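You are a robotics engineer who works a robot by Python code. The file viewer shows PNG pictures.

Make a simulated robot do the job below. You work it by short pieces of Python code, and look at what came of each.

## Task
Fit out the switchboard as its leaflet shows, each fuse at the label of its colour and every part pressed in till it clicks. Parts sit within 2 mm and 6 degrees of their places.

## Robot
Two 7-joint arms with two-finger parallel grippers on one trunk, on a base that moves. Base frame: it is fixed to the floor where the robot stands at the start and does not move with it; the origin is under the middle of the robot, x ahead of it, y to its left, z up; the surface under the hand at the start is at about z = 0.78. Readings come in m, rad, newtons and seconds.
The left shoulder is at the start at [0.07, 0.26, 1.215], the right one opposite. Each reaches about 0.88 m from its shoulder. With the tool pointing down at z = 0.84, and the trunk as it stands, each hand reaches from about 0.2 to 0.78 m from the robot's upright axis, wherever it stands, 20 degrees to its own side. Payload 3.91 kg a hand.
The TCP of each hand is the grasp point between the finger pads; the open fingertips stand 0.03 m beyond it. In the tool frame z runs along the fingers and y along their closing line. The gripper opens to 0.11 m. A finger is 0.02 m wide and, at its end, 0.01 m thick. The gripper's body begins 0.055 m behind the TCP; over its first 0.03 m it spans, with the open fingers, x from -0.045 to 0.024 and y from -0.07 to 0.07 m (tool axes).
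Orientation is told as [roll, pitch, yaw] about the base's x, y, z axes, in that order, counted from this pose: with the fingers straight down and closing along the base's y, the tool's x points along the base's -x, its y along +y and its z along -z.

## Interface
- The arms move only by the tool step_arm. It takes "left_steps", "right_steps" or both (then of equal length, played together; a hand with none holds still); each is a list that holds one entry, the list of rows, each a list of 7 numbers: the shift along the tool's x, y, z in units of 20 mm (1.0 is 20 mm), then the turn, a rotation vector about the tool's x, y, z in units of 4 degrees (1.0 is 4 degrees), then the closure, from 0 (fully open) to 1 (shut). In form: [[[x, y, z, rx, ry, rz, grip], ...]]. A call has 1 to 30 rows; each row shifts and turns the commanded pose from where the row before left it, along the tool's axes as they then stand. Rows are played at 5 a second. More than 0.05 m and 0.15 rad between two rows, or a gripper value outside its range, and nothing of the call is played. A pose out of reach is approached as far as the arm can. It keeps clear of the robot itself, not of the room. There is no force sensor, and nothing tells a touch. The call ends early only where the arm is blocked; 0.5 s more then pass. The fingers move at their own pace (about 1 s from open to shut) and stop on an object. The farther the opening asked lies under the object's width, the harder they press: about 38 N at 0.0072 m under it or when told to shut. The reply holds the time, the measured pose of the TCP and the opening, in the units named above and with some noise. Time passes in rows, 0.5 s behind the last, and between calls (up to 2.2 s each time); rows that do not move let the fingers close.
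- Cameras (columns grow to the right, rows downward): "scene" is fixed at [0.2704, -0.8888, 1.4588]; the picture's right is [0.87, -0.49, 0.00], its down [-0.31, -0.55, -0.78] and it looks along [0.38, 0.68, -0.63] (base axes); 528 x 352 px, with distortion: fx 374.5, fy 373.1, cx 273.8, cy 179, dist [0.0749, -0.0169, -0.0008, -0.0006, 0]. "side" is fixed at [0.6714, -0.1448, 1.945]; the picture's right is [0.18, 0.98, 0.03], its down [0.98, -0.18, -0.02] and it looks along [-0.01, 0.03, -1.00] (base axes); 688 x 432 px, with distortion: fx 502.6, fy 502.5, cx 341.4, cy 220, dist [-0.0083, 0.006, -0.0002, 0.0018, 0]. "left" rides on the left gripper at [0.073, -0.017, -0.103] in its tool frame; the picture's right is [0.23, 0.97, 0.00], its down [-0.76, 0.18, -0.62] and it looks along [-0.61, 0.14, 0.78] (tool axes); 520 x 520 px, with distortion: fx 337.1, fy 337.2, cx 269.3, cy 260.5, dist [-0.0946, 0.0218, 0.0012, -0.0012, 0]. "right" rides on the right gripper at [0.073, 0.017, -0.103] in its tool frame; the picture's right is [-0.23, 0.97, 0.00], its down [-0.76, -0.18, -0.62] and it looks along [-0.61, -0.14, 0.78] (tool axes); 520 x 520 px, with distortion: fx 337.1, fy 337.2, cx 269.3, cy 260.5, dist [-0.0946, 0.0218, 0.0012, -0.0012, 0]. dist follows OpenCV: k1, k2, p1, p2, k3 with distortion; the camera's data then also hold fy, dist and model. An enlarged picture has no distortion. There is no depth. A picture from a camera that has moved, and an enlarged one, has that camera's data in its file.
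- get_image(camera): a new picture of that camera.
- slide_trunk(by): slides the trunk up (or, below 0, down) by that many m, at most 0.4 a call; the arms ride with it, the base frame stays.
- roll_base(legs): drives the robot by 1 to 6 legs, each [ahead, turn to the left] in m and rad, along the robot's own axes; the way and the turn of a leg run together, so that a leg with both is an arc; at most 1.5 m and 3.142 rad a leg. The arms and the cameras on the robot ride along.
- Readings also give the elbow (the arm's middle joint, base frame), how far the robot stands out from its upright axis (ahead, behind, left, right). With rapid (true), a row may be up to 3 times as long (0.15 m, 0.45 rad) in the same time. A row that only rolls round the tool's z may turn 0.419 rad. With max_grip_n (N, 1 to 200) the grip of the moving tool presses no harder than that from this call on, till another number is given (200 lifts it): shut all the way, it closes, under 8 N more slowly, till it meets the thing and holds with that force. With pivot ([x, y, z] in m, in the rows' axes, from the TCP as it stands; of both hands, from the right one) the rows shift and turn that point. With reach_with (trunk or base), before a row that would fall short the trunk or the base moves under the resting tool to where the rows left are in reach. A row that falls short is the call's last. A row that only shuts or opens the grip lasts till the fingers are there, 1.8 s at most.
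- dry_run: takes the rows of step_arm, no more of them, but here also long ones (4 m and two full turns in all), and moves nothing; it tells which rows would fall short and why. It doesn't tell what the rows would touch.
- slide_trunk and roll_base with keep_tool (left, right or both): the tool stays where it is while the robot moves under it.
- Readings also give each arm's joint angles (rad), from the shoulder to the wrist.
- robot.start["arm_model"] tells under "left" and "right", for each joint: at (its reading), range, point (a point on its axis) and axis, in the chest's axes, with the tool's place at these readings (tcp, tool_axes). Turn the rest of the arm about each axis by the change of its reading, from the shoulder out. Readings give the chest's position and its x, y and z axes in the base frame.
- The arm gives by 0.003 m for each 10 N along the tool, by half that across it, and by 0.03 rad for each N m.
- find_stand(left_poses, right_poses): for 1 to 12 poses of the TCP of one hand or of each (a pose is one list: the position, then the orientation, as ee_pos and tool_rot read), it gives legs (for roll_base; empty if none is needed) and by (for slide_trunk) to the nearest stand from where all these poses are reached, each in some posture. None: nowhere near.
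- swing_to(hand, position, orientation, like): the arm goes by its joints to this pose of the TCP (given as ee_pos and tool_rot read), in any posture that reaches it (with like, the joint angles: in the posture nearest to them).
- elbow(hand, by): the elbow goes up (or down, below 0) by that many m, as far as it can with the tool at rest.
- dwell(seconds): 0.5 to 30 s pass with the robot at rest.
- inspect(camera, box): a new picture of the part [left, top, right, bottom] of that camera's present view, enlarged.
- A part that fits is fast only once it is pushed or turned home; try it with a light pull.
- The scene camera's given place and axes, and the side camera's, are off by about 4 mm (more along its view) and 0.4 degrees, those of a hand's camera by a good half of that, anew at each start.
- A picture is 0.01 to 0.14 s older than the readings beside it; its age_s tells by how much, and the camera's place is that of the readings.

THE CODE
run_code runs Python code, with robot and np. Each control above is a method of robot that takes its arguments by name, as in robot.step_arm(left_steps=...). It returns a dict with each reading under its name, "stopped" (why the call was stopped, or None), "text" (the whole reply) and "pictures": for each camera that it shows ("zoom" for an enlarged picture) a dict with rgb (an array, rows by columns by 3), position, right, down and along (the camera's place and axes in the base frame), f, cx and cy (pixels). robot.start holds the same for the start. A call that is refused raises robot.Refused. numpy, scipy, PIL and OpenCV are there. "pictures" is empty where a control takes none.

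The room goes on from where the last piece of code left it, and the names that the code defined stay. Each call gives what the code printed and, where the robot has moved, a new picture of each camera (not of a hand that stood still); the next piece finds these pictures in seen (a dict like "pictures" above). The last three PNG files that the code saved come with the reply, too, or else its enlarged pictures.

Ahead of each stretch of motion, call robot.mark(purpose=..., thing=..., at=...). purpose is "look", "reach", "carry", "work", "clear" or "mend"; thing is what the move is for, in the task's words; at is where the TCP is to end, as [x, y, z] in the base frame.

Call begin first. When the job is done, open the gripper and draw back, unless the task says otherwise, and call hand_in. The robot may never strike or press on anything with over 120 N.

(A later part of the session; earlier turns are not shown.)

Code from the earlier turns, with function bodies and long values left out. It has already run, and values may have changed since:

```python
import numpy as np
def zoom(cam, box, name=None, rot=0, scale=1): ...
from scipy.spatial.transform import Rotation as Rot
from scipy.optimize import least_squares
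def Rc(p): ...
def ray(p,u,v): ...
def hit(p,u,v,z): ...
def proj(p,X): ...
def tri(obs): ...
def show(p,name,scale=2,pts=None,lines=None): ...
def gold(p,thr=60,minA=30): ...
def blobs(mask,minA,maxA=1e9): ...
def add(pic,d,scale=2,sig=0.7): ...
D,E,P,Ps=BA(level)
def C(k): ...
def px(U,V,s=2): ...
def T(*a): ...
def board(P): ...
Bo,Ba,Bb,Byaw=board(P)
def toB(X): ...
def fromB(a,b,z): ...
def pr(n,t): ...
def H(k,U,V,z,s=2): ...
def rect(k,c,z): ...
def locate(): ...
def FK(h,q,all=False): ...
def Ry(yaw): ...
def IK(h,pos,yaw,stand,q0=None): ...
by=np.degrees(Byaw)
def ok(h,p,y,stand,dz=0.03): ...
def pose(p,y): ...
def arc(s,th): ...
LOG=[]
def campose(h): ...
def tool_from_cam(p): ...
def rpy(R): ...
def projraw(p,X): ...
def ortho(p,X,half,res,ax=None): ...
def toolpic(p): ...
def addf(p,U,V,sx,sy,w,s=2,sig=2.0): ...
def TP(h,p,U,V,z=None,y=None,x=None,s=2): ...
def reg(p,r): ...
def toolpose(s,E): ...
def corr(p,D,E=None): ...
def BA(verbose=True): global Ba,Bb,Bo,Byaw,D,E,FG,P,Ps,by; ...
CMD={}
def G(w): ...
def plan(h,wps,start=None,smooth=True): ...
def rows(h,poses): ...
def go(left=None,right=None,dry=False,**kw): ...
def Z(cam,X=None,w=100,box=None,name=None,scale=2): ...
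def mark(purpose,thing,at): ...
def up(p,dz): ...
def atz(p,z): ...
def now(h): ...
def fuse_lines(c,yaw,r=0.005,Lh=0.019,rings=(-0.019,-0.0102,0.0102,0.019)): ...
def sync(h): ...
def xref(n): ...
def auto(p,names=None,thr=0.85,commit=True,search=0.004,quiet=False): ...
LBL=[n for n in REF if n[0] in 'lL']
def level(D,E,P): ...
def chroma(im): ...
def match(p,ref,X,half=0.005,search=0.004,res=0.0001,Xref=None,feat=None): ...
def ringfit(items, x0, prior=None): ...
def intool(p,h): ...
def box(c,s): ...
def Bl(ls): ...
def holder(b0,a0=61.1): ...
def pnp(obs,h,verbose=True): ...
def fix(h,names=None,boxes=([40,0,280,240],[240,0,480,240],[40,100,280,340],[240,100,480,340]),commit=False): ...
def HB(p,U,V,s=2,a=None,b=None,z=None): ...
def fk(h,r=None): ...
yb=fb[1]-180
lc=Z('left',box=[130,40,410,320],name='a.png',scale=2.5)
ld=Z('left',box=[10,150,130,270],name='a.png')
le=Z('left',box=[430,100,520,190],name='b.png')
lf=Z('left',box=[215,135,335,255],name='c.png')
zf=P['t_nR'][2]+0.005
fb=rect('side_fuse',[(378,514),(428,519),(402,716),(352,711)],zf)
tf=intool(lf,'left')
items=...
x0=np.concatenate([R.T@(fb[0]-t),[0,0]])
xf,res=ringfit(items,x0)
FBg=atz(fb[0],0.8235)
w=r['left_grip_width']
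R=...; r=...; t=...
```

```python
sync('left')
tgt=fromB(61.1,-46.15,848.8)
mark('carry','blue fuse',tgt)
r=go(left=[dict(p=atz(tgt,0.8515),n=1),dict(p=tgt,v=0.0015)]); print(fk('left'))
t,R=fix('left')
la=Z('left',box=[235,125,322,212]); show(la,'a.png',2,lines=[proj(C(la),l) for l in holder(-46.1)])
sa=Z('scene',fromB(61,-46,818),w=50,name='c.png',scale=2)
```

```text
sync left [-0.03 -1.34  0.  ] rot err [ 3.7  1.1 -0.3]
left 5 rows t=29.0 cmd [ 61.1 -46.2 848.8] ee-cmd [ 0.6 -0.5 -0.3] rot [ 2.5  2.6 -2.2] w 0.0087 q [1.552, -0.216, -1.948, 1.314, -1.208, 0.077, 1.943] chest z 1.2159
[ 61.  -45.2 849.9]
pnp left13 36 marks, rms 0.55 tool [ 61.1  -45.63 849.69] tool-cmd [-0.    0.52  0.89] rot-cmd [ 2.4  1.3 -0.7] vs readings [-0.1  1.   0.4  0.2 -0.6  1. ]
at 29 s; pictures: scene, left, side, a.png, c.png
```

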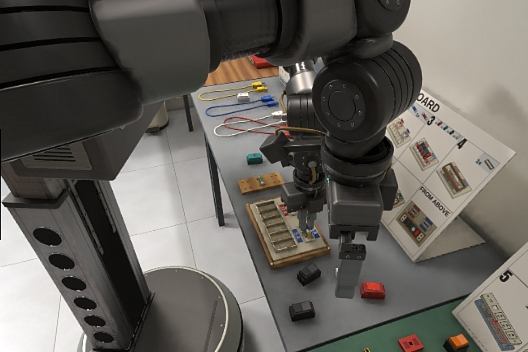

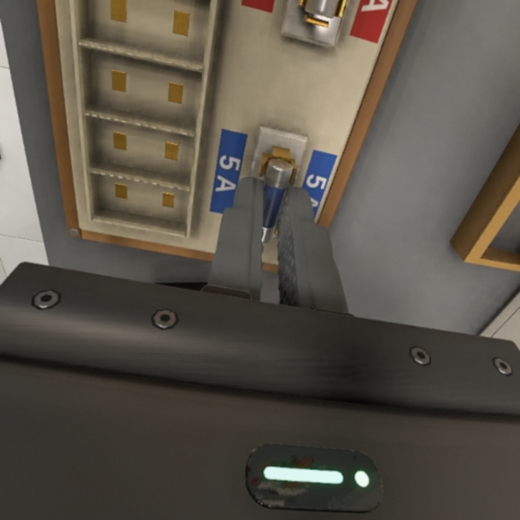

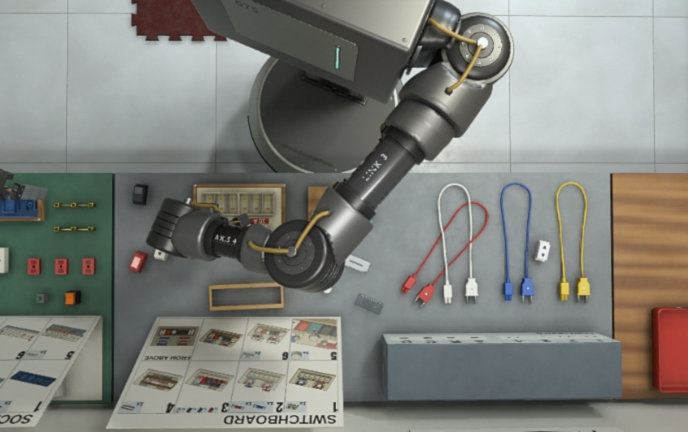

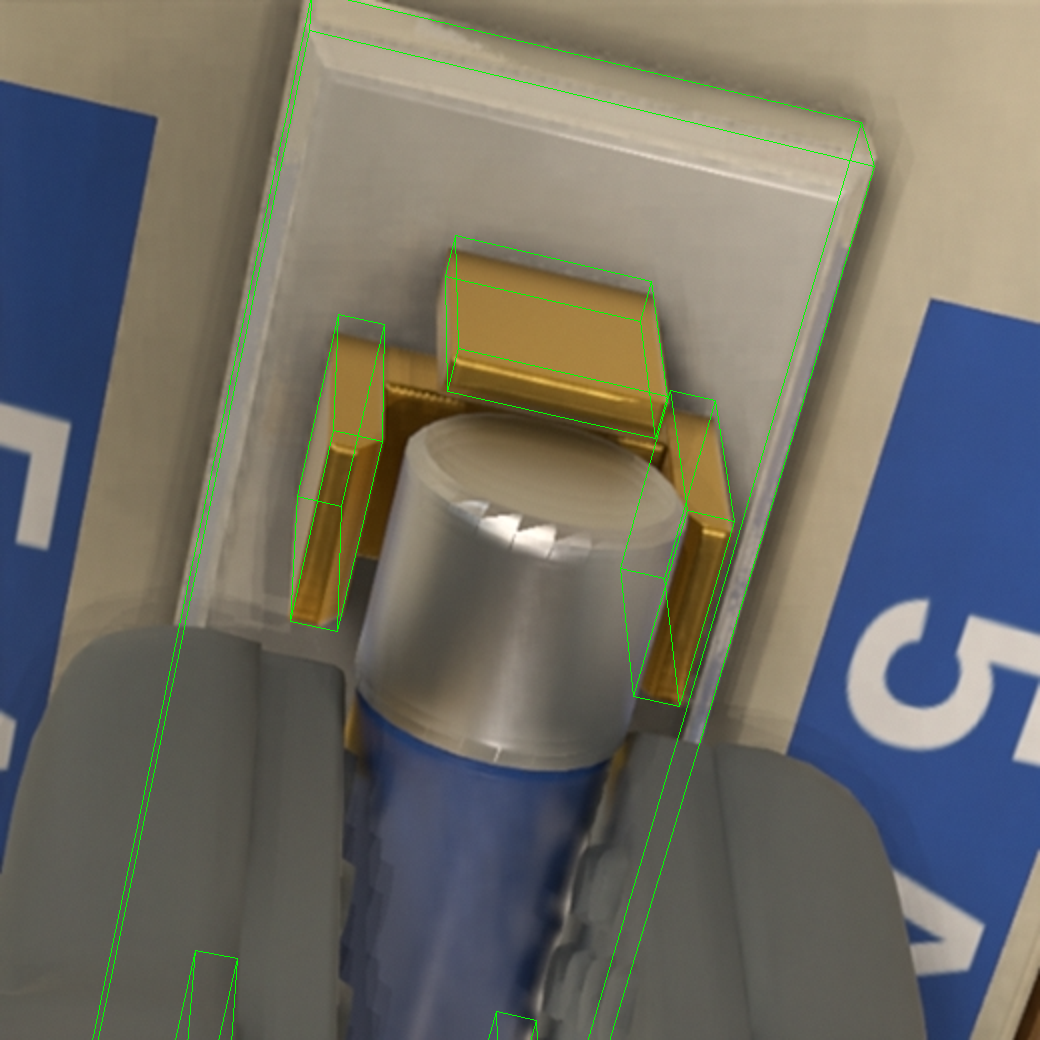

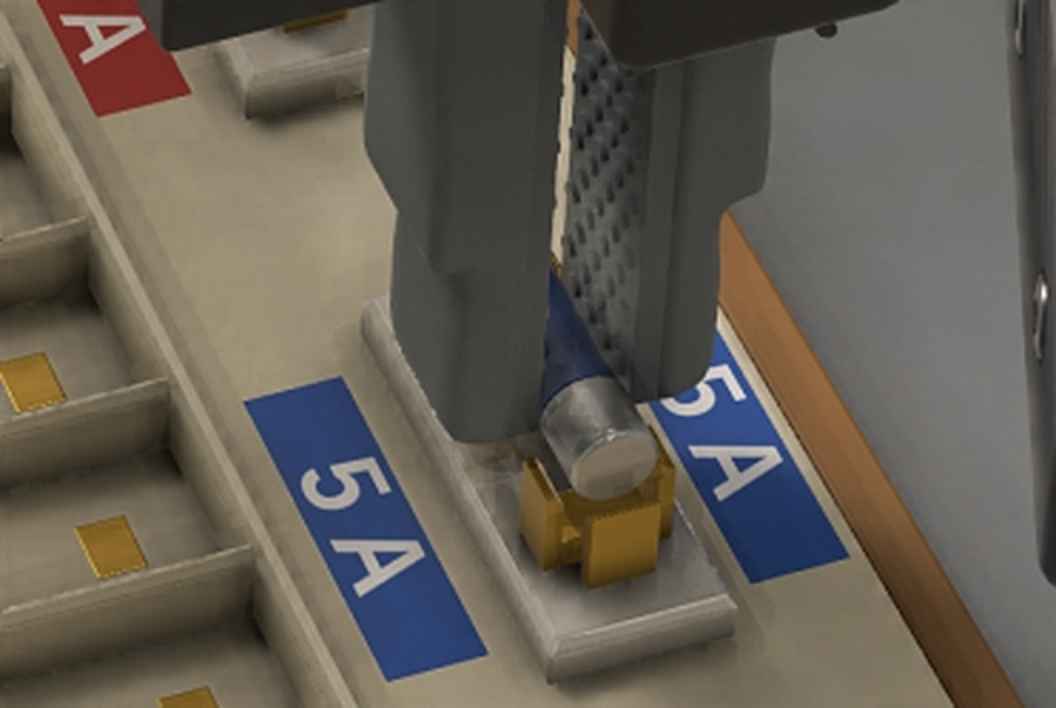

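```python
c=toB(CMD['left']['p'])
tgt=fromB(c[0],c[1]-0.5,836.8)
mark('work','blue fuse',fromB(61.1,-46.1,844.4))
r=go(left=[dict(p=atz(tgt,0.8478),n=1),dict(p=tgt,v=0.002,hold=1)]); print(fk('left'))
t,R=fix('left')
la=Z('left',box=[235,125,322,212],name='a.png')
sa=Z('scene',fromB(61,-46,818),w=50,name='c.png',scale=2)
```

```text
left 10 rows t=31.1 cmd [ 61.1 -46.7 836.8] ee-cmd [0.3 0.  6. ] rot [ 1.8 -1.3 -0.2] w 0.0087 q [1.538, -0.225, -1.955, 1.292, -1.203, 0.072, 1.934] chest z 1.2139
[ 60.9 -48.1 841.9]
pnp left14 35 marks, rms 0.53 tool [ 60.97 -46.55 843.91] tool-cmd [-0.13  0.1   7.11] rot-cmd [ 0.8 -2.5  2.9] vs readings [-0.   0.6  0.5  0.1 -0.4  2.8]
at 31 s; pictures: scene, left, side, a.png, c.png
```

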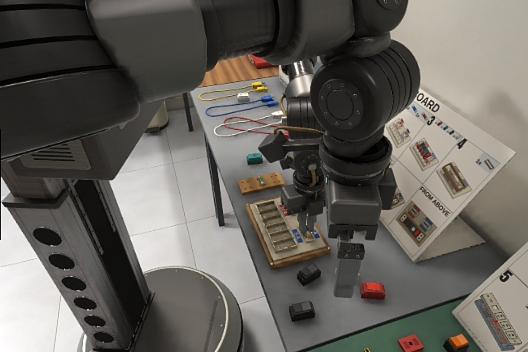

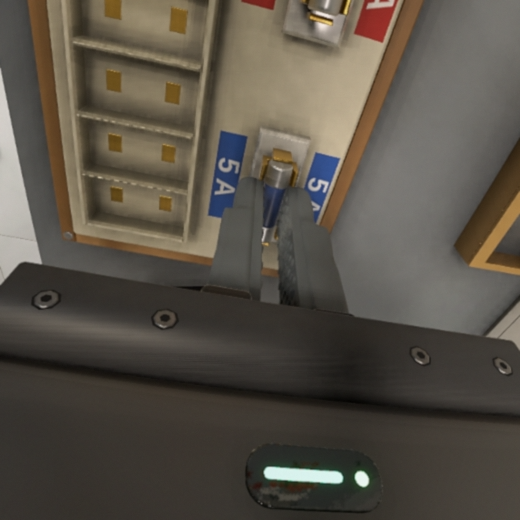

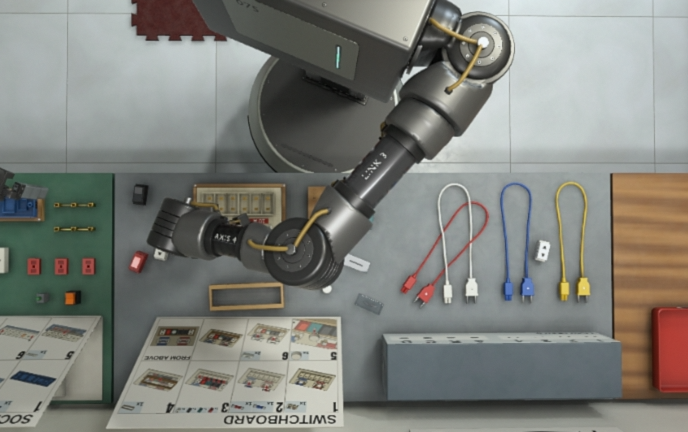

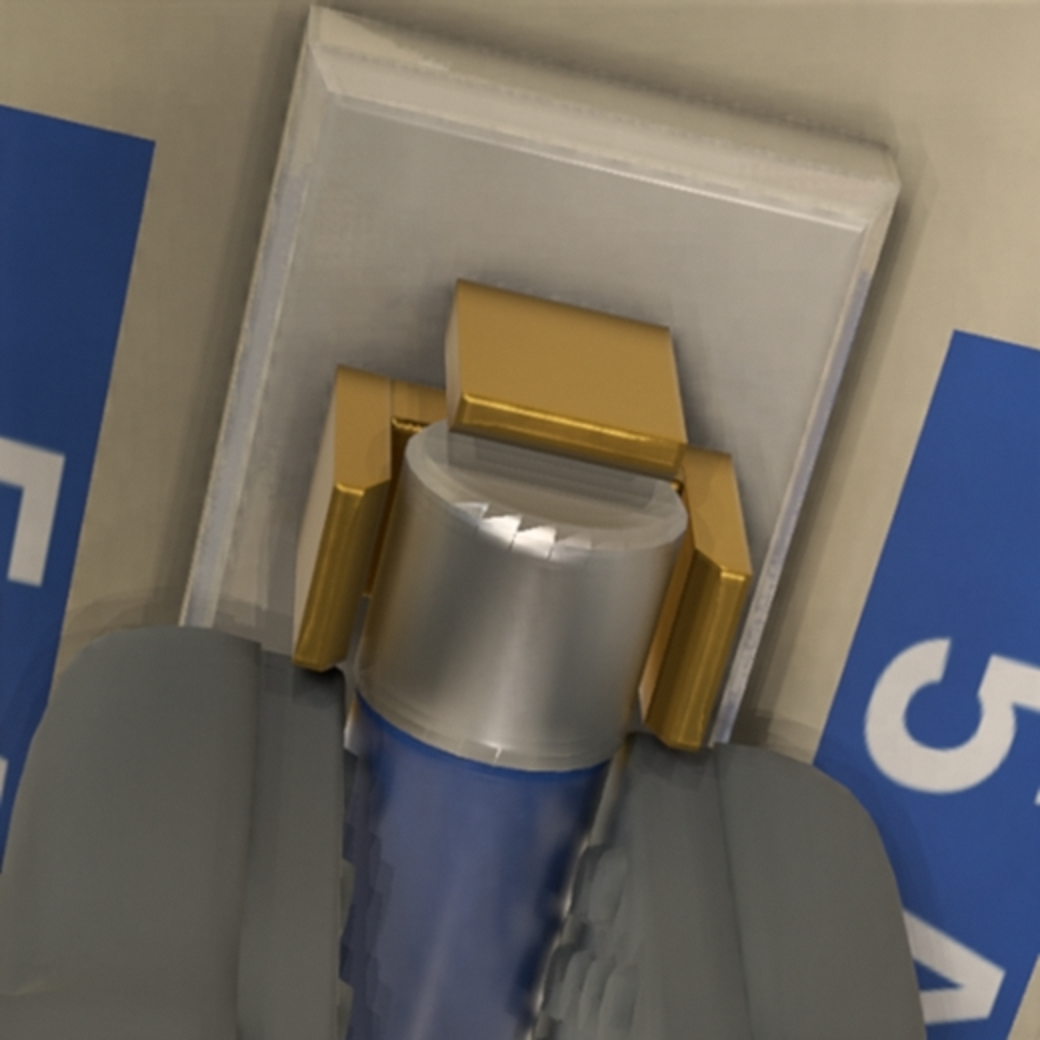

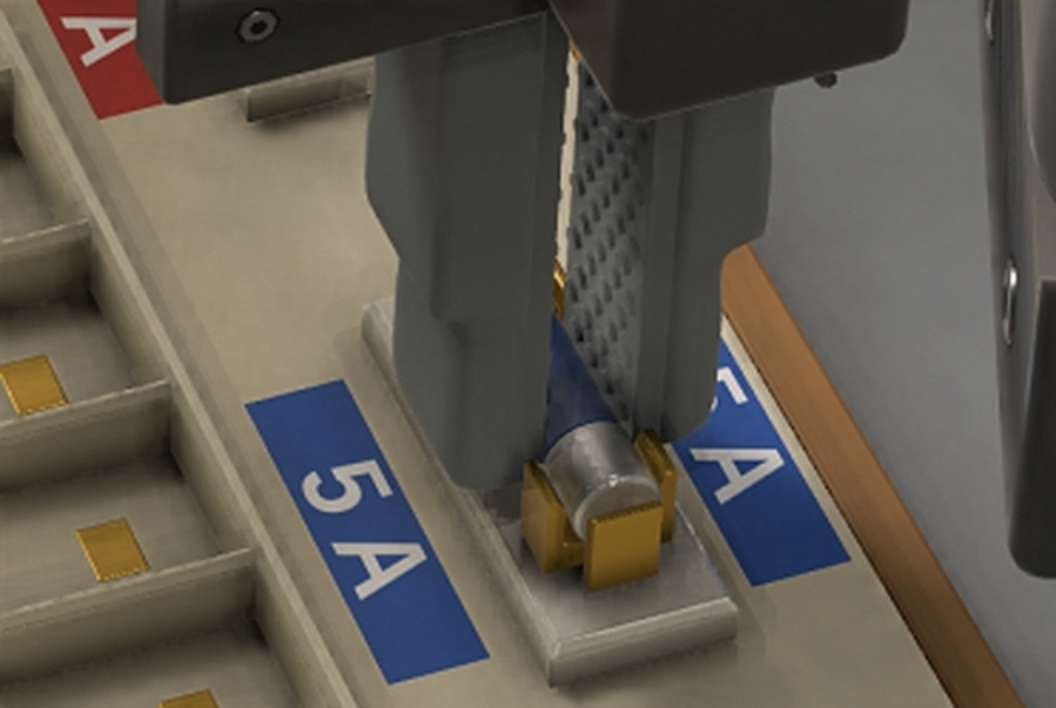

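```python
mark('work','blue fuse',fromB(61.1,-46.4,845.5))
z0=toB(now('left')[0])[2]
r=go(left=[dict(p=atz(CMD['left']['p'],0.8462),v=0.005,hold=1)]); print(fk('left'))
t,R=fix('left'); sa=Z('scene',fromB(61,-46,818),w=88); ob=auto(sa,LBL,commit=False,thr=0.9)
held=toB(t)[2]-z0<0.7; print('held',held)
L=locate()
if held:
    c=CMD['left']['p'].copy()
    mark('clear','blue fuse',atz(c,0.865))
    r=go(left=[dict(p=atz(c,0.844),n=1,stop=True),dict(g=G(0.016),hold=1),dict(p=atz(c,0.864),v=0.012)],max_grip_n=200)
    TEg=atz(L['teal'][0],0.8232); yt=L['teal'][1]-90
    mark('reach','teal module',TEg)
    r=go(left=[dict(p=fromB(58,0,878),g=G(0.056)),dict(p=atz(TEg,0.875)-Bb*0.015,yaw=yt),dict(p=atz(TEg,0.856),v=0.02),dict(p=atz(TEg,0.84),v=0.01)]); print(fk('left'))
    la=Z('left',box=[160,90,390,320],name='a.png',scale=2.5)
    sa=Z('scene',atz(TEg,0.805),w=60,name='c.png',scale=2)
```

```text
left 3 rows t=32.2 cmd [ 61.1 -46.7 846.2] ee-cmd [-0.2 -0.1 -0.6] rot [ 1.4 -3.3  1.8] w 0.0087 q [1.545, -0.218, -1.946, 1.312, -1.208, 0.065, 1.946] chest z 1.2148
[ 62.1 -46.6 846.3]
pnp left15 36 marks, rms 0.73 tool [ 61.19 -46.36 844.38] tool-cmd [ 0.09  0.29 -1.82] rot-cmd [1.3 8.8 2.4] vs readings [ 0.2 -0.1 -2.1  1.  11.8  0.1]
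scene0 {'Lbn': ([0.87, 1.84], 0.98), 'Lbn5': ([0.84, 1.83], 0.99), 'LbnA': ([0.88, 1.85], 0.99), 'LbfA': ([1.4, 2.54], 0.92), 'lbf_nR': ([1.33, 2.41], 0.98), 'lb_nR': ([0.96, 1.72], 0.99), 'lb_nL': ([0.81, 1.81], 0.99), 'lb_fR': ([1.03, 2.05], 0.99), 'lb_fL': ([0.87, 2.06], 0.99), 'lr_nR': ([0.58, 1.69], 0.99), 'lr_nL': ([0.44, 1.62], 0.99)}
held True
left 4 rows t=33.6 cmd [ 61.1 -46.7 864. ] ee-cmd [-1.5  0.4  0.2] rot [ 1.4 -3.3 -0.2] w 0.016 q [1.574, -0.209, -1.916, 1.344, -1.236, 0.077, 1.963] chest z 1.2149
left 15 rows t=37.0 cmd [ 35.2 293.1 840. ] ee-cmd [-0.6 -0.1  0.2] rot [ 0.4 -5.4 -4.1] w 0.056 q [1.574, 0.567, -2.119, 2.419, -1.19, -0.401, 2.051] chest z 1.2084
[ 37.2 292.1 839.6]
at 37 s; pictures: scene, left, side, a.png, c.png
```

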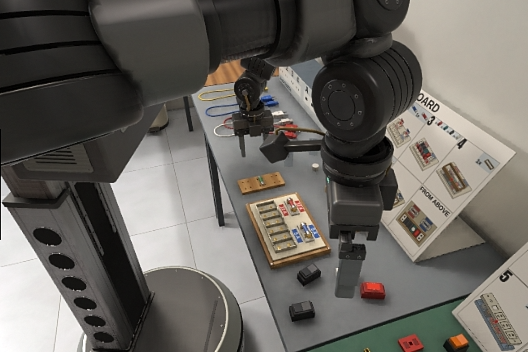

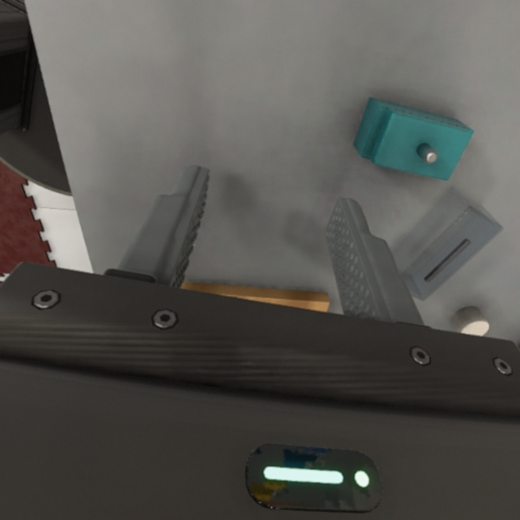

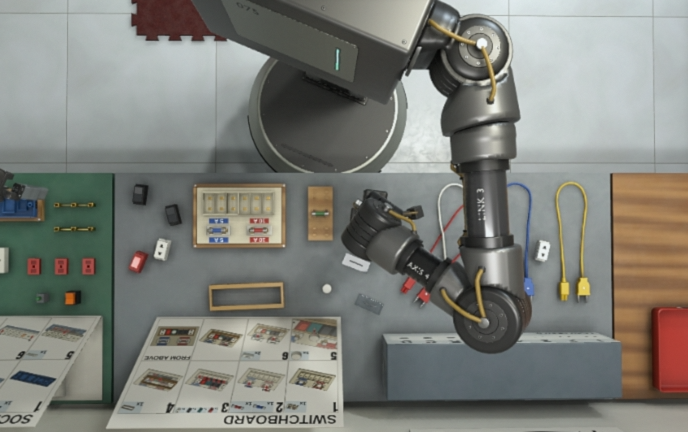

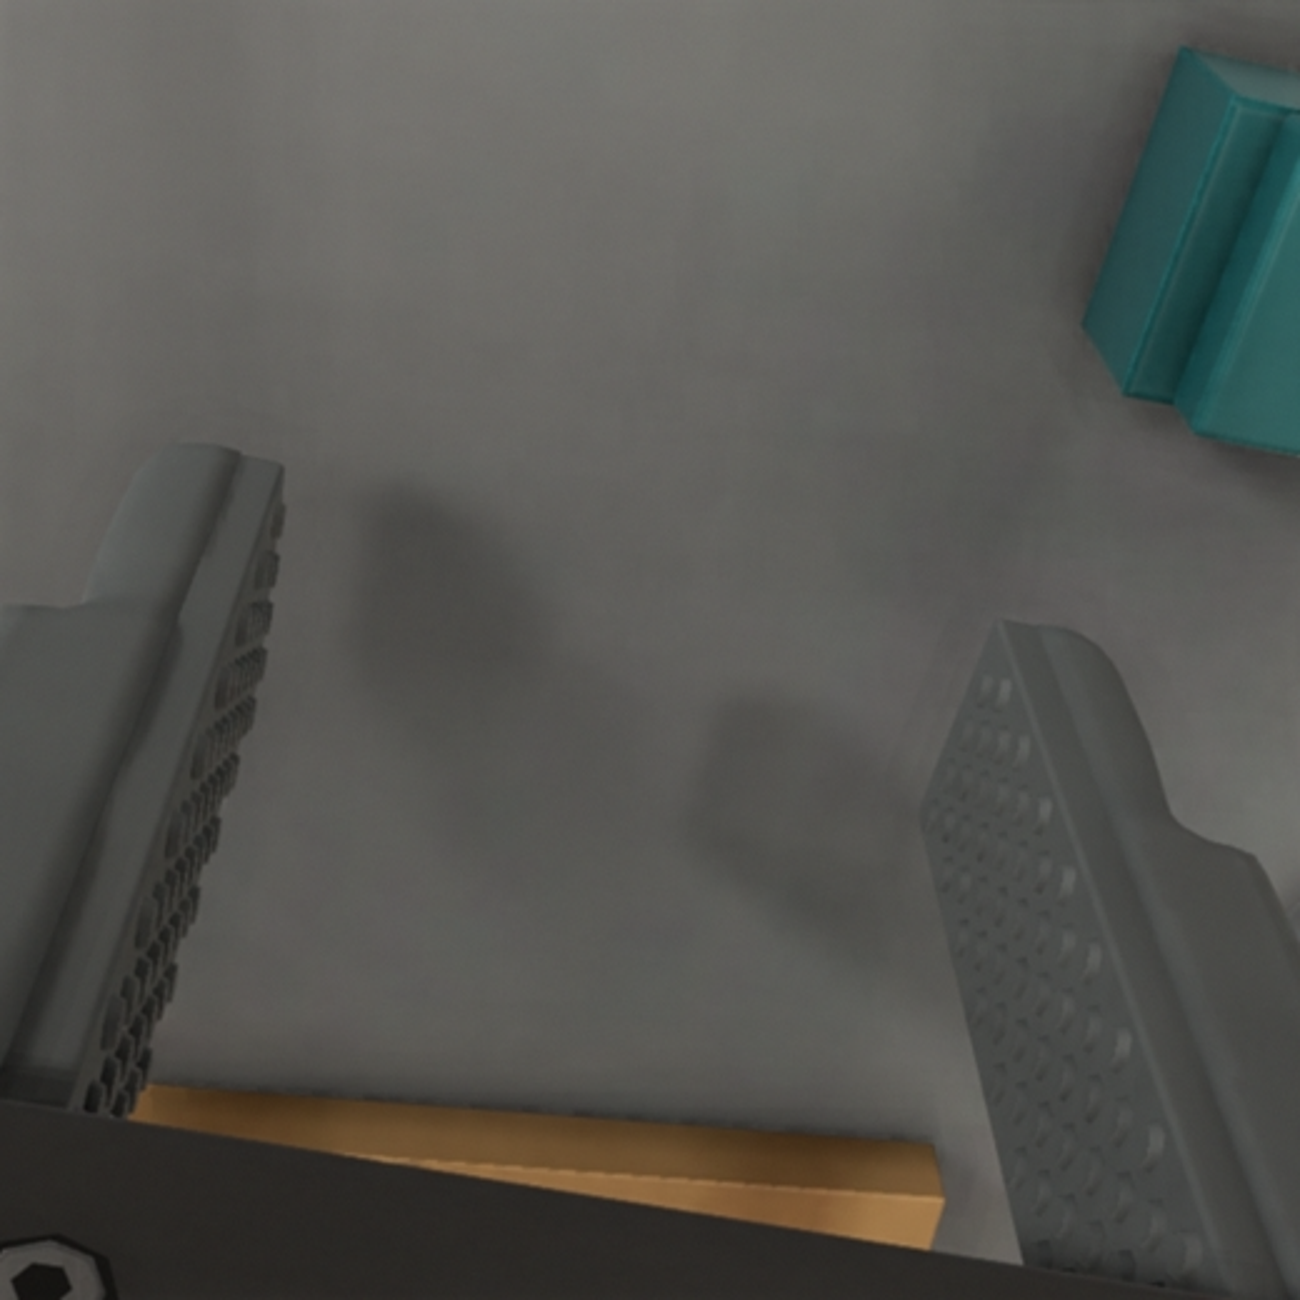

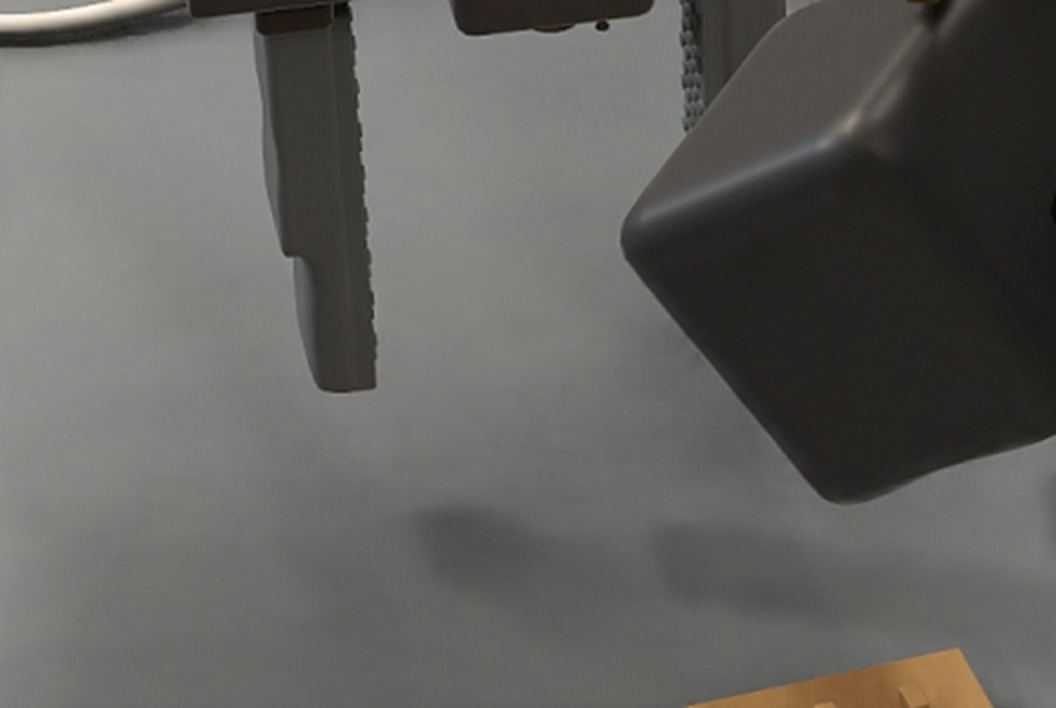

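```python
lt=Z('left',box=[345,70,485,210],name='a.png',scale=2.5)
lc1=Z('left',box=[380,180,520,350],name='b.png',scale=2)
sb=Z('side',box=[295,245,410,317],name='c.png')
print(LOG[-1]['text'])
```

```text
clock: 37.0
left_ee_pos: [0.6588, -0.0557, 0.8402]
left_tool_rot: [0.005, 0.002, -1.878]
left_grip_width: 0.056
left_joint angles: [1.574, 0.567, -2.119, 2.419, -1.19, -0.401, 2.051]
left_elbow: [0.8359, 0.0708, 1.1926]
right_ee_pos: [0.4853, -0.66, 1.1188]
right_tool_rot: [-0.001, 0.001, -0.58]
right_grip_width: 0.1102
right_joint angles: [2.255, 0.744, -2.086, 1.745, -1.47, 0.475, 2.466]
right_elbow: [0.2438, -0.6617, 1.3854]
left joints allow a turn about the tool's z of: [5.061, -0.873]
trunk travel left (down, up): [-0.725, 0.215]
robot x, y, heading: [0.2598, -0.0738, -0.581]
stands out: [0.565, 0.284, 0.519, 0.578]
chest position: [0.2577, -0.0772, 1.2084]
chest axes: [[0.8359, -0.5489, -0.0001], [0.5489, 0.8359, -0.0001], [0.0001, 0.0, 1.0]]
at 37 s; pictures: a.png, b.png, c.png
```

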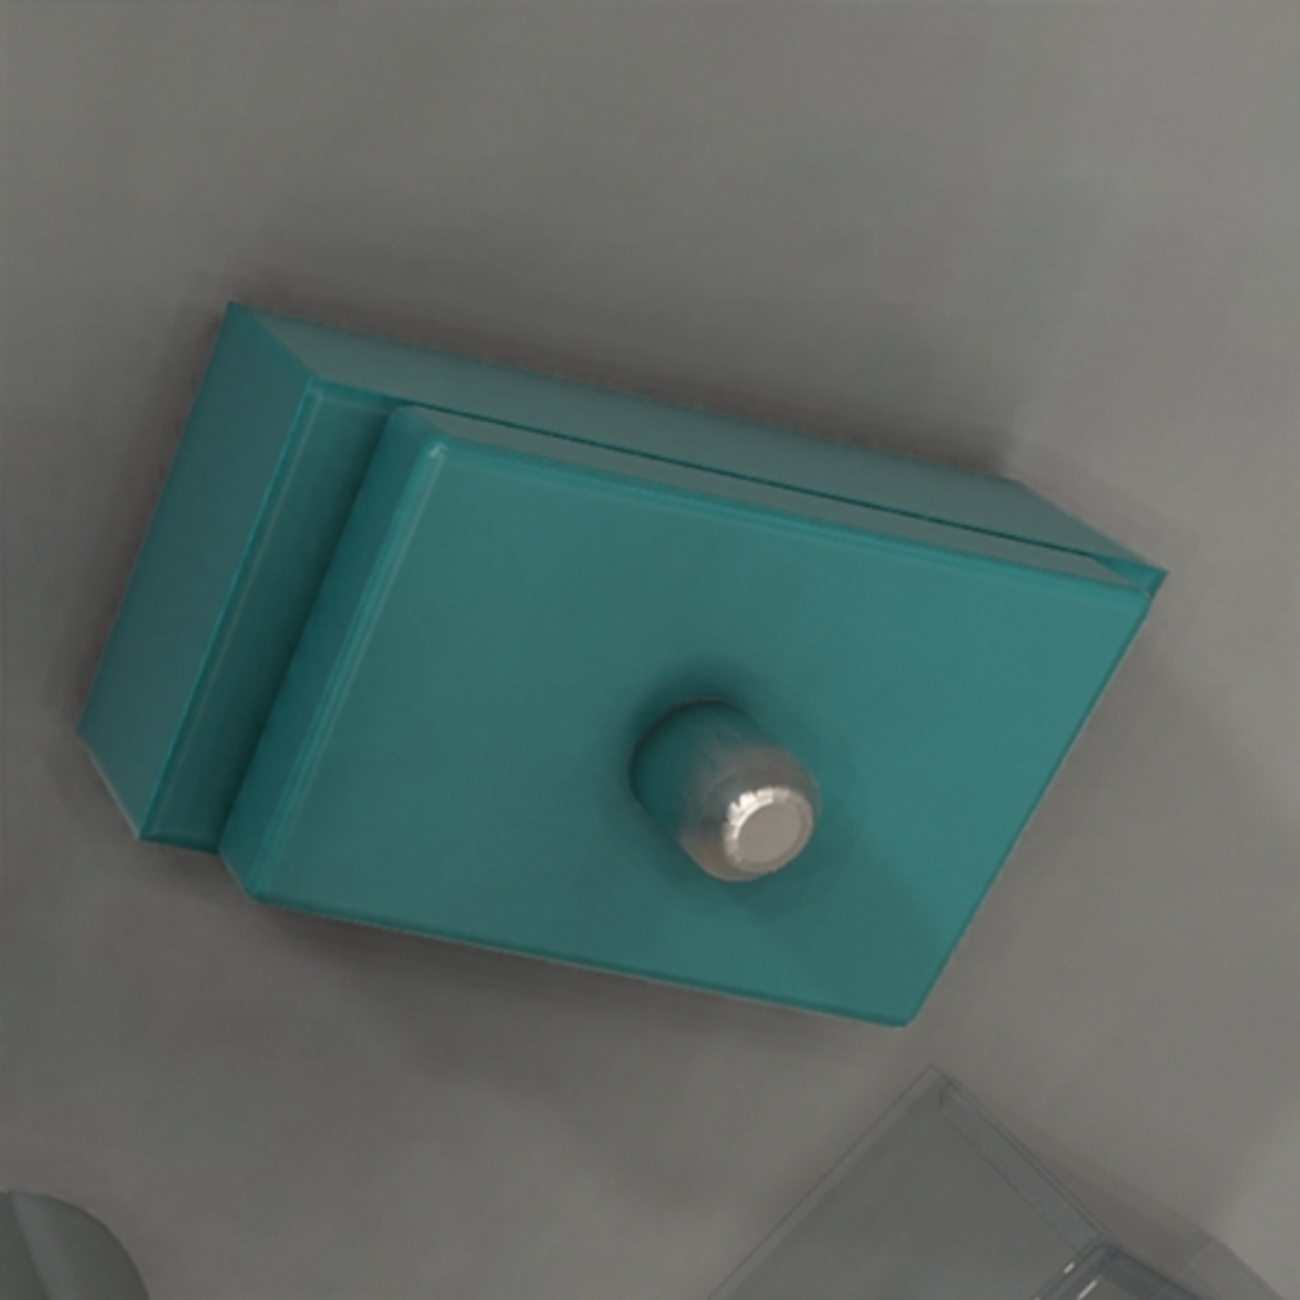

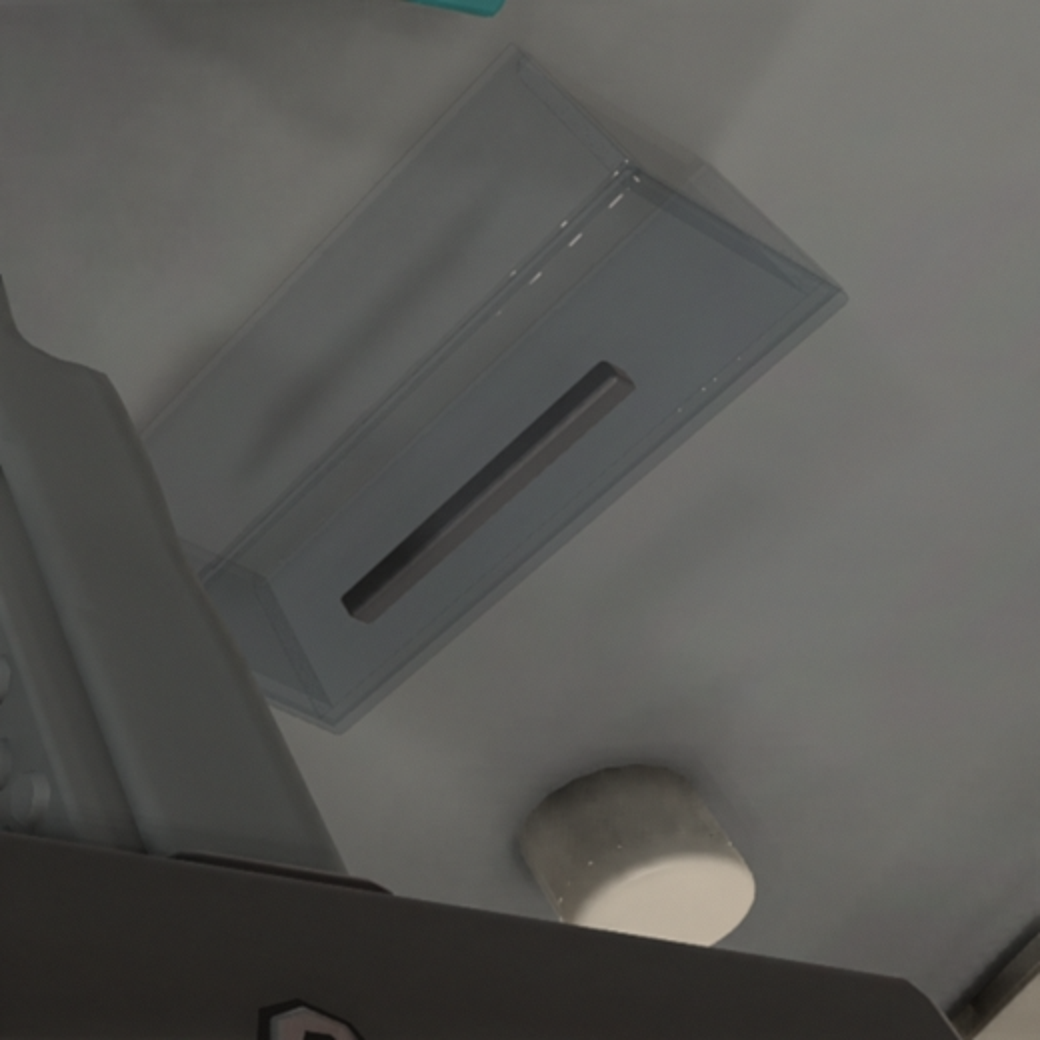

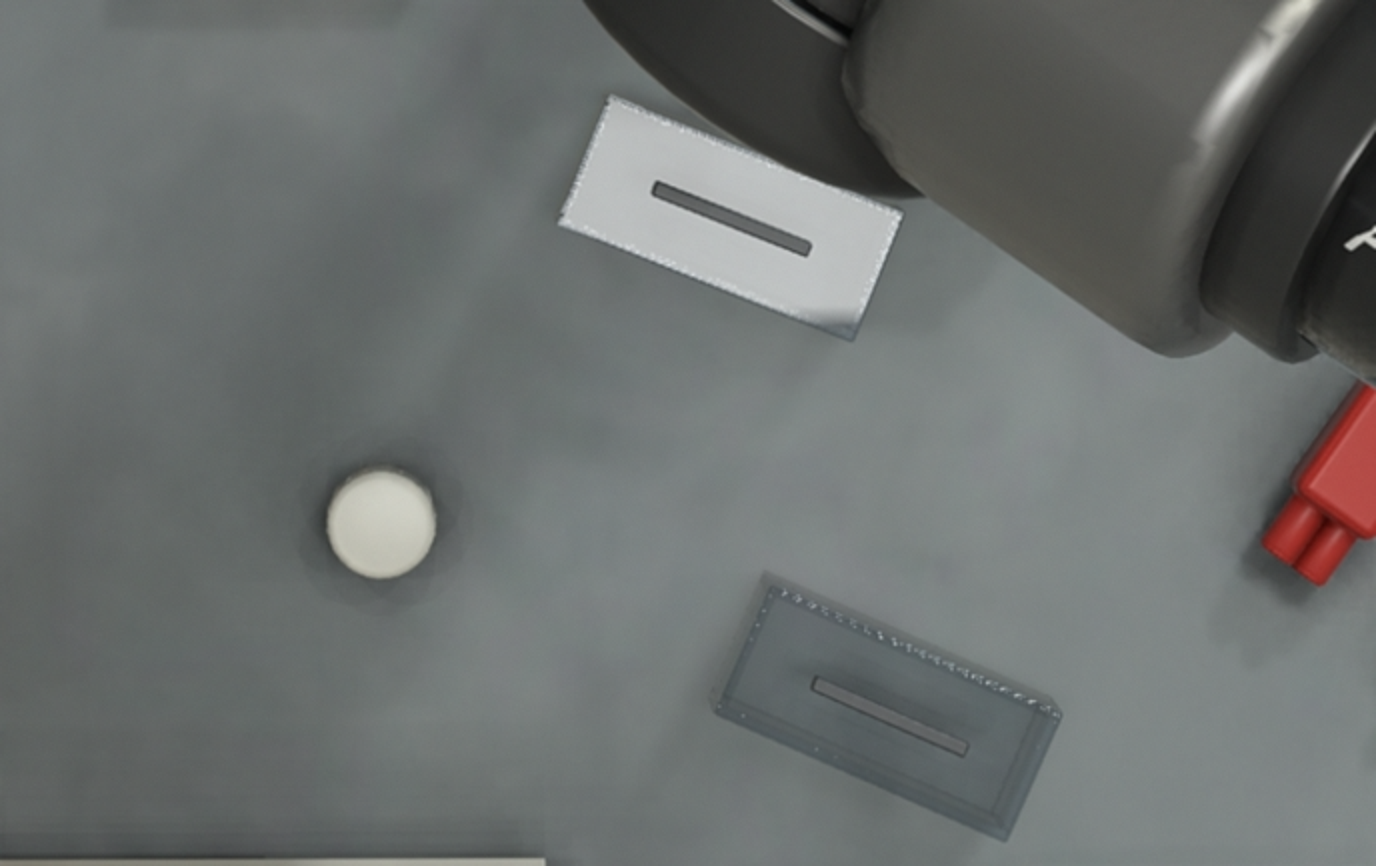

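```python
SG={'n':-1,'f':1,'L':1,'R':-1}
def mpt(k,dm):
    A,Bw,h1,Ah,Bh,h2,h3=dm
    if k=='pin': return np.array([0,0,h3])
    lv,sa_,sb_=k[0],SG[k[1]],SG[k[2]]
    return {'b':np.array([sa_*A,sb_*Bw,0]),'s':np.array([sa_*A,sb_*Bw,h1]),'t':np.array([sa_*Ah,sb_*Bh,h2])}[lv]
def Rz(y): return Rot.from_euler('z',y).as_matrix()
V1=[(C(ld),2,3.,{'bfL':(373,131),'bfR':(763,213),'sfL':(220,242),'sfR':(648,331),'bnR':(817,786),'snR':(724,925),'tfL':(176,370),'tfR':(598,450),'tnL':(305,877),'tnR':(668,937),'pin':(355,770)}),
    (C('side_fuse'),2,.7,{'snR':(886,366),'snL':(1005,381),'sfL':(975,618),'sfR':(857,603),'pin':(937,489)}),
    (C('scene_fuse'),2,.8,{'bnR':(187,273),'bfR':(345,254),'snR':(185,224),'sfR':(344,205),'snL':(174,181),'pin':(255.5,144)})]
V2=[(C(lt),2.5,2.5,{'bnL':(230,301),'bfL':(1005,478),'bnR':(78,733),'snL':(313,380),'sfL':(1168,571),'snR':(140,838),'tnL':(435,447),'tfL':(1150,598),'tfR':(908,1025),'tnR':(250,900),'pin':(770,827)})]
def f(x):
    dm=x[:7]; r=[]
    for V,ps in ((V1,x[7:11]),(V2,x[11:15])):
        for p,s,sg,d in V:
            for k,(U,W) in d.items(): r+=list((proj(p,ps[:3]+Rz(ps[3])@mpt(k,dm))[0]-px(U,W,s))/sg)
    r.append((x[9]-x[13])/0.0007); return np.array(r)
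x0=np.array([.0225,.0115,.018,.0187,.0113,.024,.034,*atz(L['teal'][0],.781),-.3,*fromB(95,320,781),-.3])
s=least_squares(f,x0,x_scale=1e-3); DM=s.x[:7]; print(DM*1000,np.round(s.fun,1))
print(toB(s.x[7:10]),np.degrees(s.x[10]),toB(s.x[11:14]),np.degrees(s.x[14]))
teal=(s.x[11:14],np.degrees(s.x[14])); print(toB(now('left')[0]),toB(CMD['left']['p']))
print('cover corner',HB(lc1,634,170,z=803.5),toB(H('side_cov',905,211,.8035)),HB(lc1,849,297,z=803.5),toB(H('side_cov',853,341,.8035)), 'tray',HB(la,944,1198,2.5,z=790),toB(P['t_fL']))
```

```text
[22.7865 11.4533 16.7906 18.4253 11.1688 23.3833 33.546 ] [ 0.3  0.4 -0.2  0.2  0.   0.7 -0.8  0.1  0.2  0.1 -0.4  0.4 -0.1 -0.3 -0.3 -0.  -0.  -0.   0.1  0.2 -0.4  0.3  0.2 -0.2  0.2  0.1  0.   0.  -0.7 -0.2  0.3
  0.6  0.8  0.5  0.6 -0.1  0.   1.4  0.1  0.8 -0.1 -0.6  0.3  0.5 -0.4  0.4  1.  -0.1 -0.1 -0.6 -0.   0.5 -0.3 -0.2  0.2  0.1  0.2 -0.4 -0.   0.2 -0.2 -0.
  0.3 -0.4 -0.5  0.4 -0.1]
[ 35.169  292.9969 781.6923] -18.01242409265175 [ 97.8983 323.2537 781.7824] -15.492756712976178
[ 35.1714 293.0229 840.8249] [ 35.2065 293.0723 840.    ]
cover corner [133.89 298.07 803.5 ] [134.2332 298.814  803.5   ] [158.47 288.22 803.5 ] [158.7977 288.8583 803.5   ] tray [ 82.89 212.56 790.  ] [ 83.5908 212.865  790.1335]
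at 37 s; pictures: none, as the robot has not moved
```

```python
sync('left')
def modlines(pos,yaw,pin=False,R=None):
    A,Bw,h1,Ah,Bh,h2,h3=DM; ls=box([0,0,h1/2],[2*A,2*Bw,h1])+box([0,0,(h1+h2)/2],[2*Ah,2*Bh,h2-h1])
    if pin: ls.append(np.array([[0,0,h2],[0,0,h3]]))
    R=Rz(np.radians(yaw)) if R is None else R
    return [pos+l@R.T for l in ls]
TEg=atz(teal[0],0.8228); yt=teal[1]-90
mark('mend','teal module',TEg)
c=CMD['left']['p']
r=go(left=[dict(p=atz(c*0.8+TEg*0.2,0.855),v=0.02),dict(p=atz(TEg,0.855),yaw=yt,v=0.025),dict(p=atz(TEg,0.839),v=0.01)]); print(fk('left'))
la=Z('left',box=[170,100,380,310]); show(la,'a.png',2.5,lines=[proj(C(la),l) for l in modlines(teal[0],teal[1],True)])
```

```text
sync left [-0.04 -0.05  0.82] rot err [ 0.5 -3.7 -3.5]
left 8 rows t=39.1 cmd [ 97.9 323.3 839. ] ee-cmd [-0.5 -0.9 -0.2] rot [ 1.9 -0.5 -3.8] w 0.056 q [1.599, 0.763, -2.098, 2.264, -1.155, -0.3, 1.738] chest z 1.2084
[ 98.1 322.  838.1]
at 39 s; pictures: scene, left, side, a.png
```

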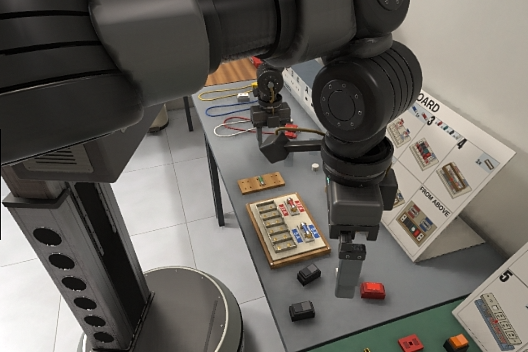

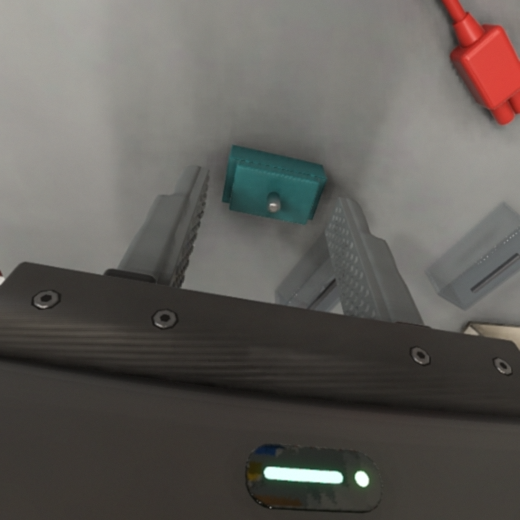

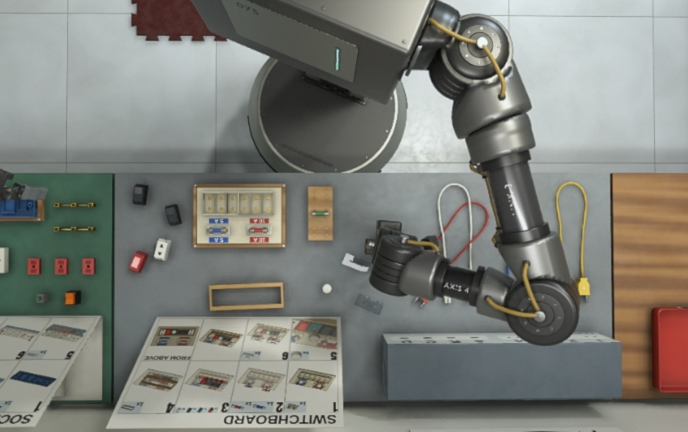

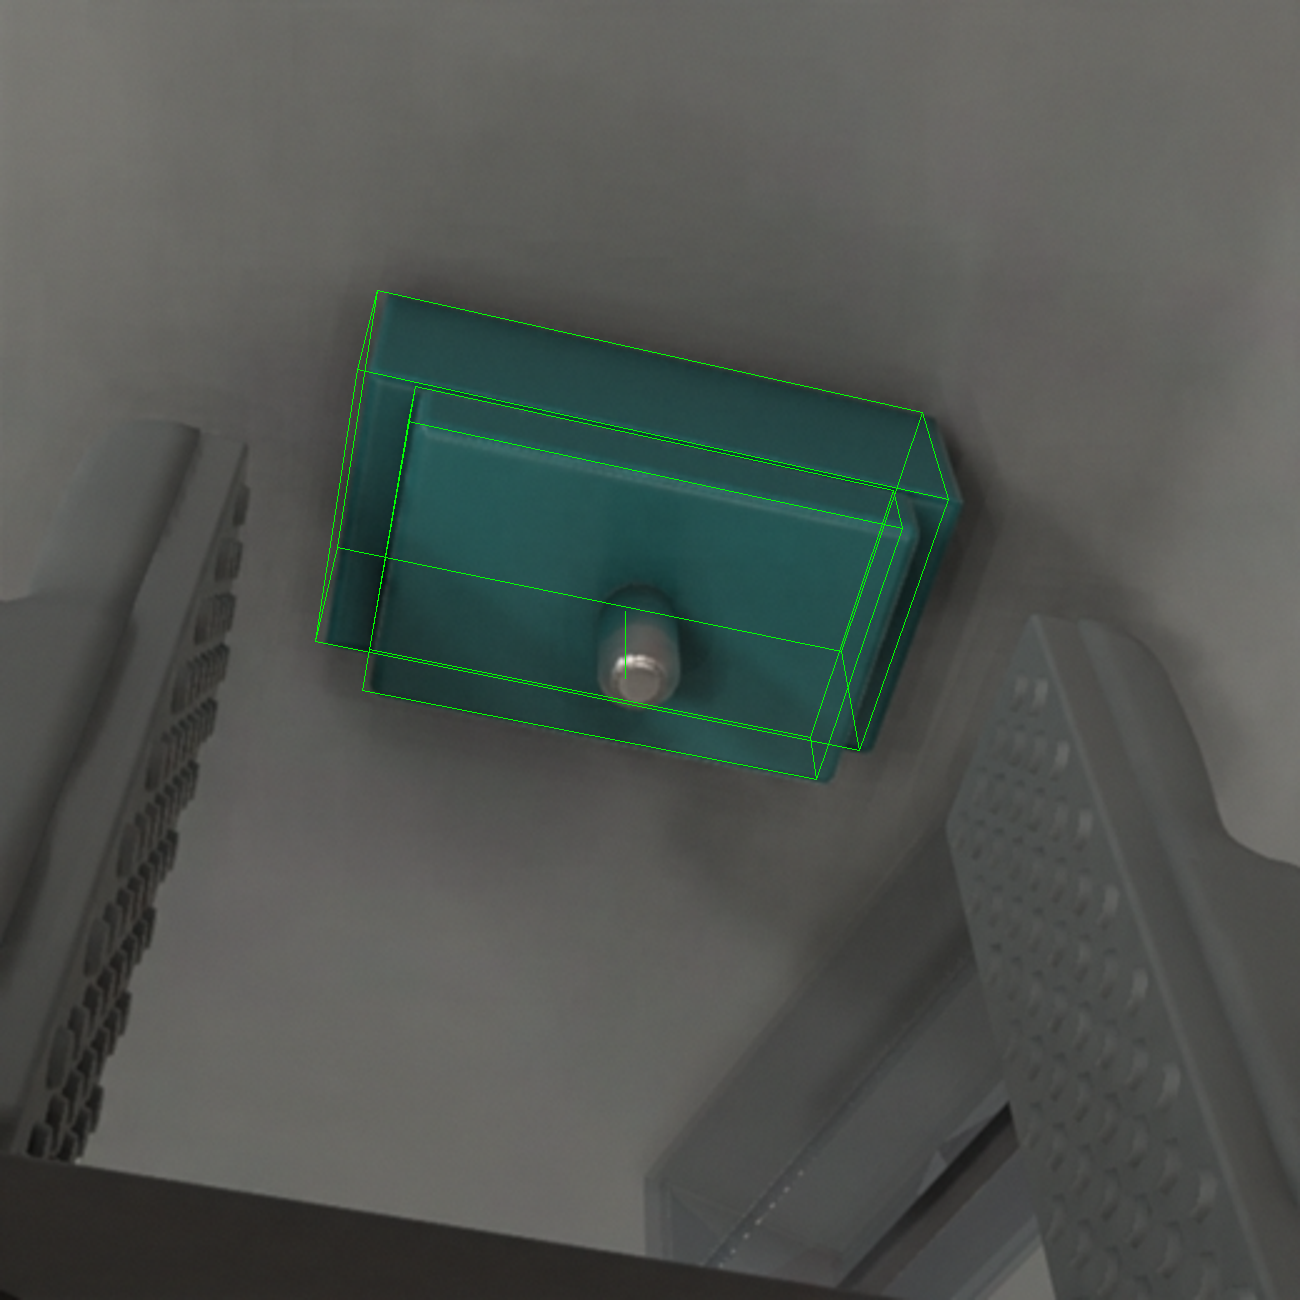

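```python
def fitmod(views,x0,zsig=0.0005,tilt=False,verbose=True):
    # pose (x,y,z,yaw[,rx,ry]) in the frame of the given pictures
    def pose(x): return x[:3],(Rot.from_rotvec([x[4],x[5],0]).as_matrix() if tilt else np.eye(3))@Rz(x[3])
    x0=np.array(list(x0)+([0,0] if tilt else []),float)
    def f(x):
        c,R=pose(x); r=[]
        for p,s,sg,d in views:
            for k,(U,W) in d.items(): r+=list((proj(p,c+R@mpt(k,DM))[0]-px(U,W,s))/sg)
        r.append((x[2]-x0[2])/zsig)
        if tilt: r+=list(x[4:]/0.01)
        return np.array(r)
    s=least_squares(f,x0,x_scale=1e-3)
    if verbose: print('fit',np.round(toB(s.x[:3]),2),'yaw-board',round(np.degrees(s.x[3])-by,2),'tilt',np.round(np.degrees(s.x[4:]),2),'res',np.round(s.fun,1))
    return s.x
x=fitmod([(C(la),2.5,1.5,{'bnL':(388,294),'snL':(370,376),'sfL':(963,501),'snR':(327,645),'sfR':(873,752),'tnR':(374,692),'tfR':(831,783),'pin':(638,682)})],[*teal[0],np.radians(teal[1])])
sync('left')
def slotb(i): return 65.92-26.37*i
TEg=atz(x[:3],x[2]+0.0412); yt=np.degrees(x[3])-90
mark('reach','teal module',TEg)
r=go(left=[dict(p=TEg,yaw=yt,v=0.007,stop=True),dict(g=1.0,hold=1)]); print(fk('left'))
if 0.041<r['left_grip_width']<0.047:
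    Hs=fromB(0,slotb(3),856.5)
    mark('carry','teal module',Hs)
    r=go(left=[dict(p=atz(TEg,0.862),v=0.02),dict(p=fromB(85,290,880),v=0.035),dict(p=fromB(2,slotb(3)+10,880),yaw=by-90),dict(p=atz(Hs,0.866),v=0.02),dict(p=Hs,v=0.006)]); print(fk('left'))
    t,R=fix('left')
    la=Z('left',box=[180,110,370,300],name='a.png',scale=2.5)
    sa=Z('scene',fromB(0,slotb(3),818),w=50,name='c.png',scale=2)
```

```text
fit [ 98.88 323.21 781.94] yaw-board -4.7 tilt [] res [ 0.3  0.  -0.1 -0.6 -0.5 -0.   0.3  0.2 -0.2  0.   0.2  0.6 -0.4 -0.2  0.4 -0.1  0.3]
sync left [-0.21 -0.85  0.25] rot err [ 1.  -0.1 -4.2]
left 6 rows t=41.1 cmd [ 98.9 323.2 823.1] ee-cmd [ 0.9  1.1 -0.6] rot [ 1.  -0.3  0.8] w 0.0446 q [1.555, 0.766, -2.101, 2.224, -1.133, -0.328, 1.702] chest z 1.2084
[100.2 323.7 821.5]
left 17 rows t=44.9 cmd [  0.  -13.2 856.5] ee-cmd [ 0.7  2.1 -3. ] rot [-5.3 -1.  -3.2] w 0.0446 q [1.588, -0.187, -1.937, 1.644, -1.199, -0.014, 2.22] chest z 1.2087
[  1.6 -11.5 852.3]
pnp left20 30 marks, rms 0.47 tool [  1.01 -11.41 854.87] tool-cmd [ 1.01  1.78 -1.63] rot-cmd [-4.6 -1.2 -1.9] vs readings [ 0.2 -0.8  0.5  0.  -0.2  0.5]
at 45 s; pictures: scene, left, side, a.png, c.png
```

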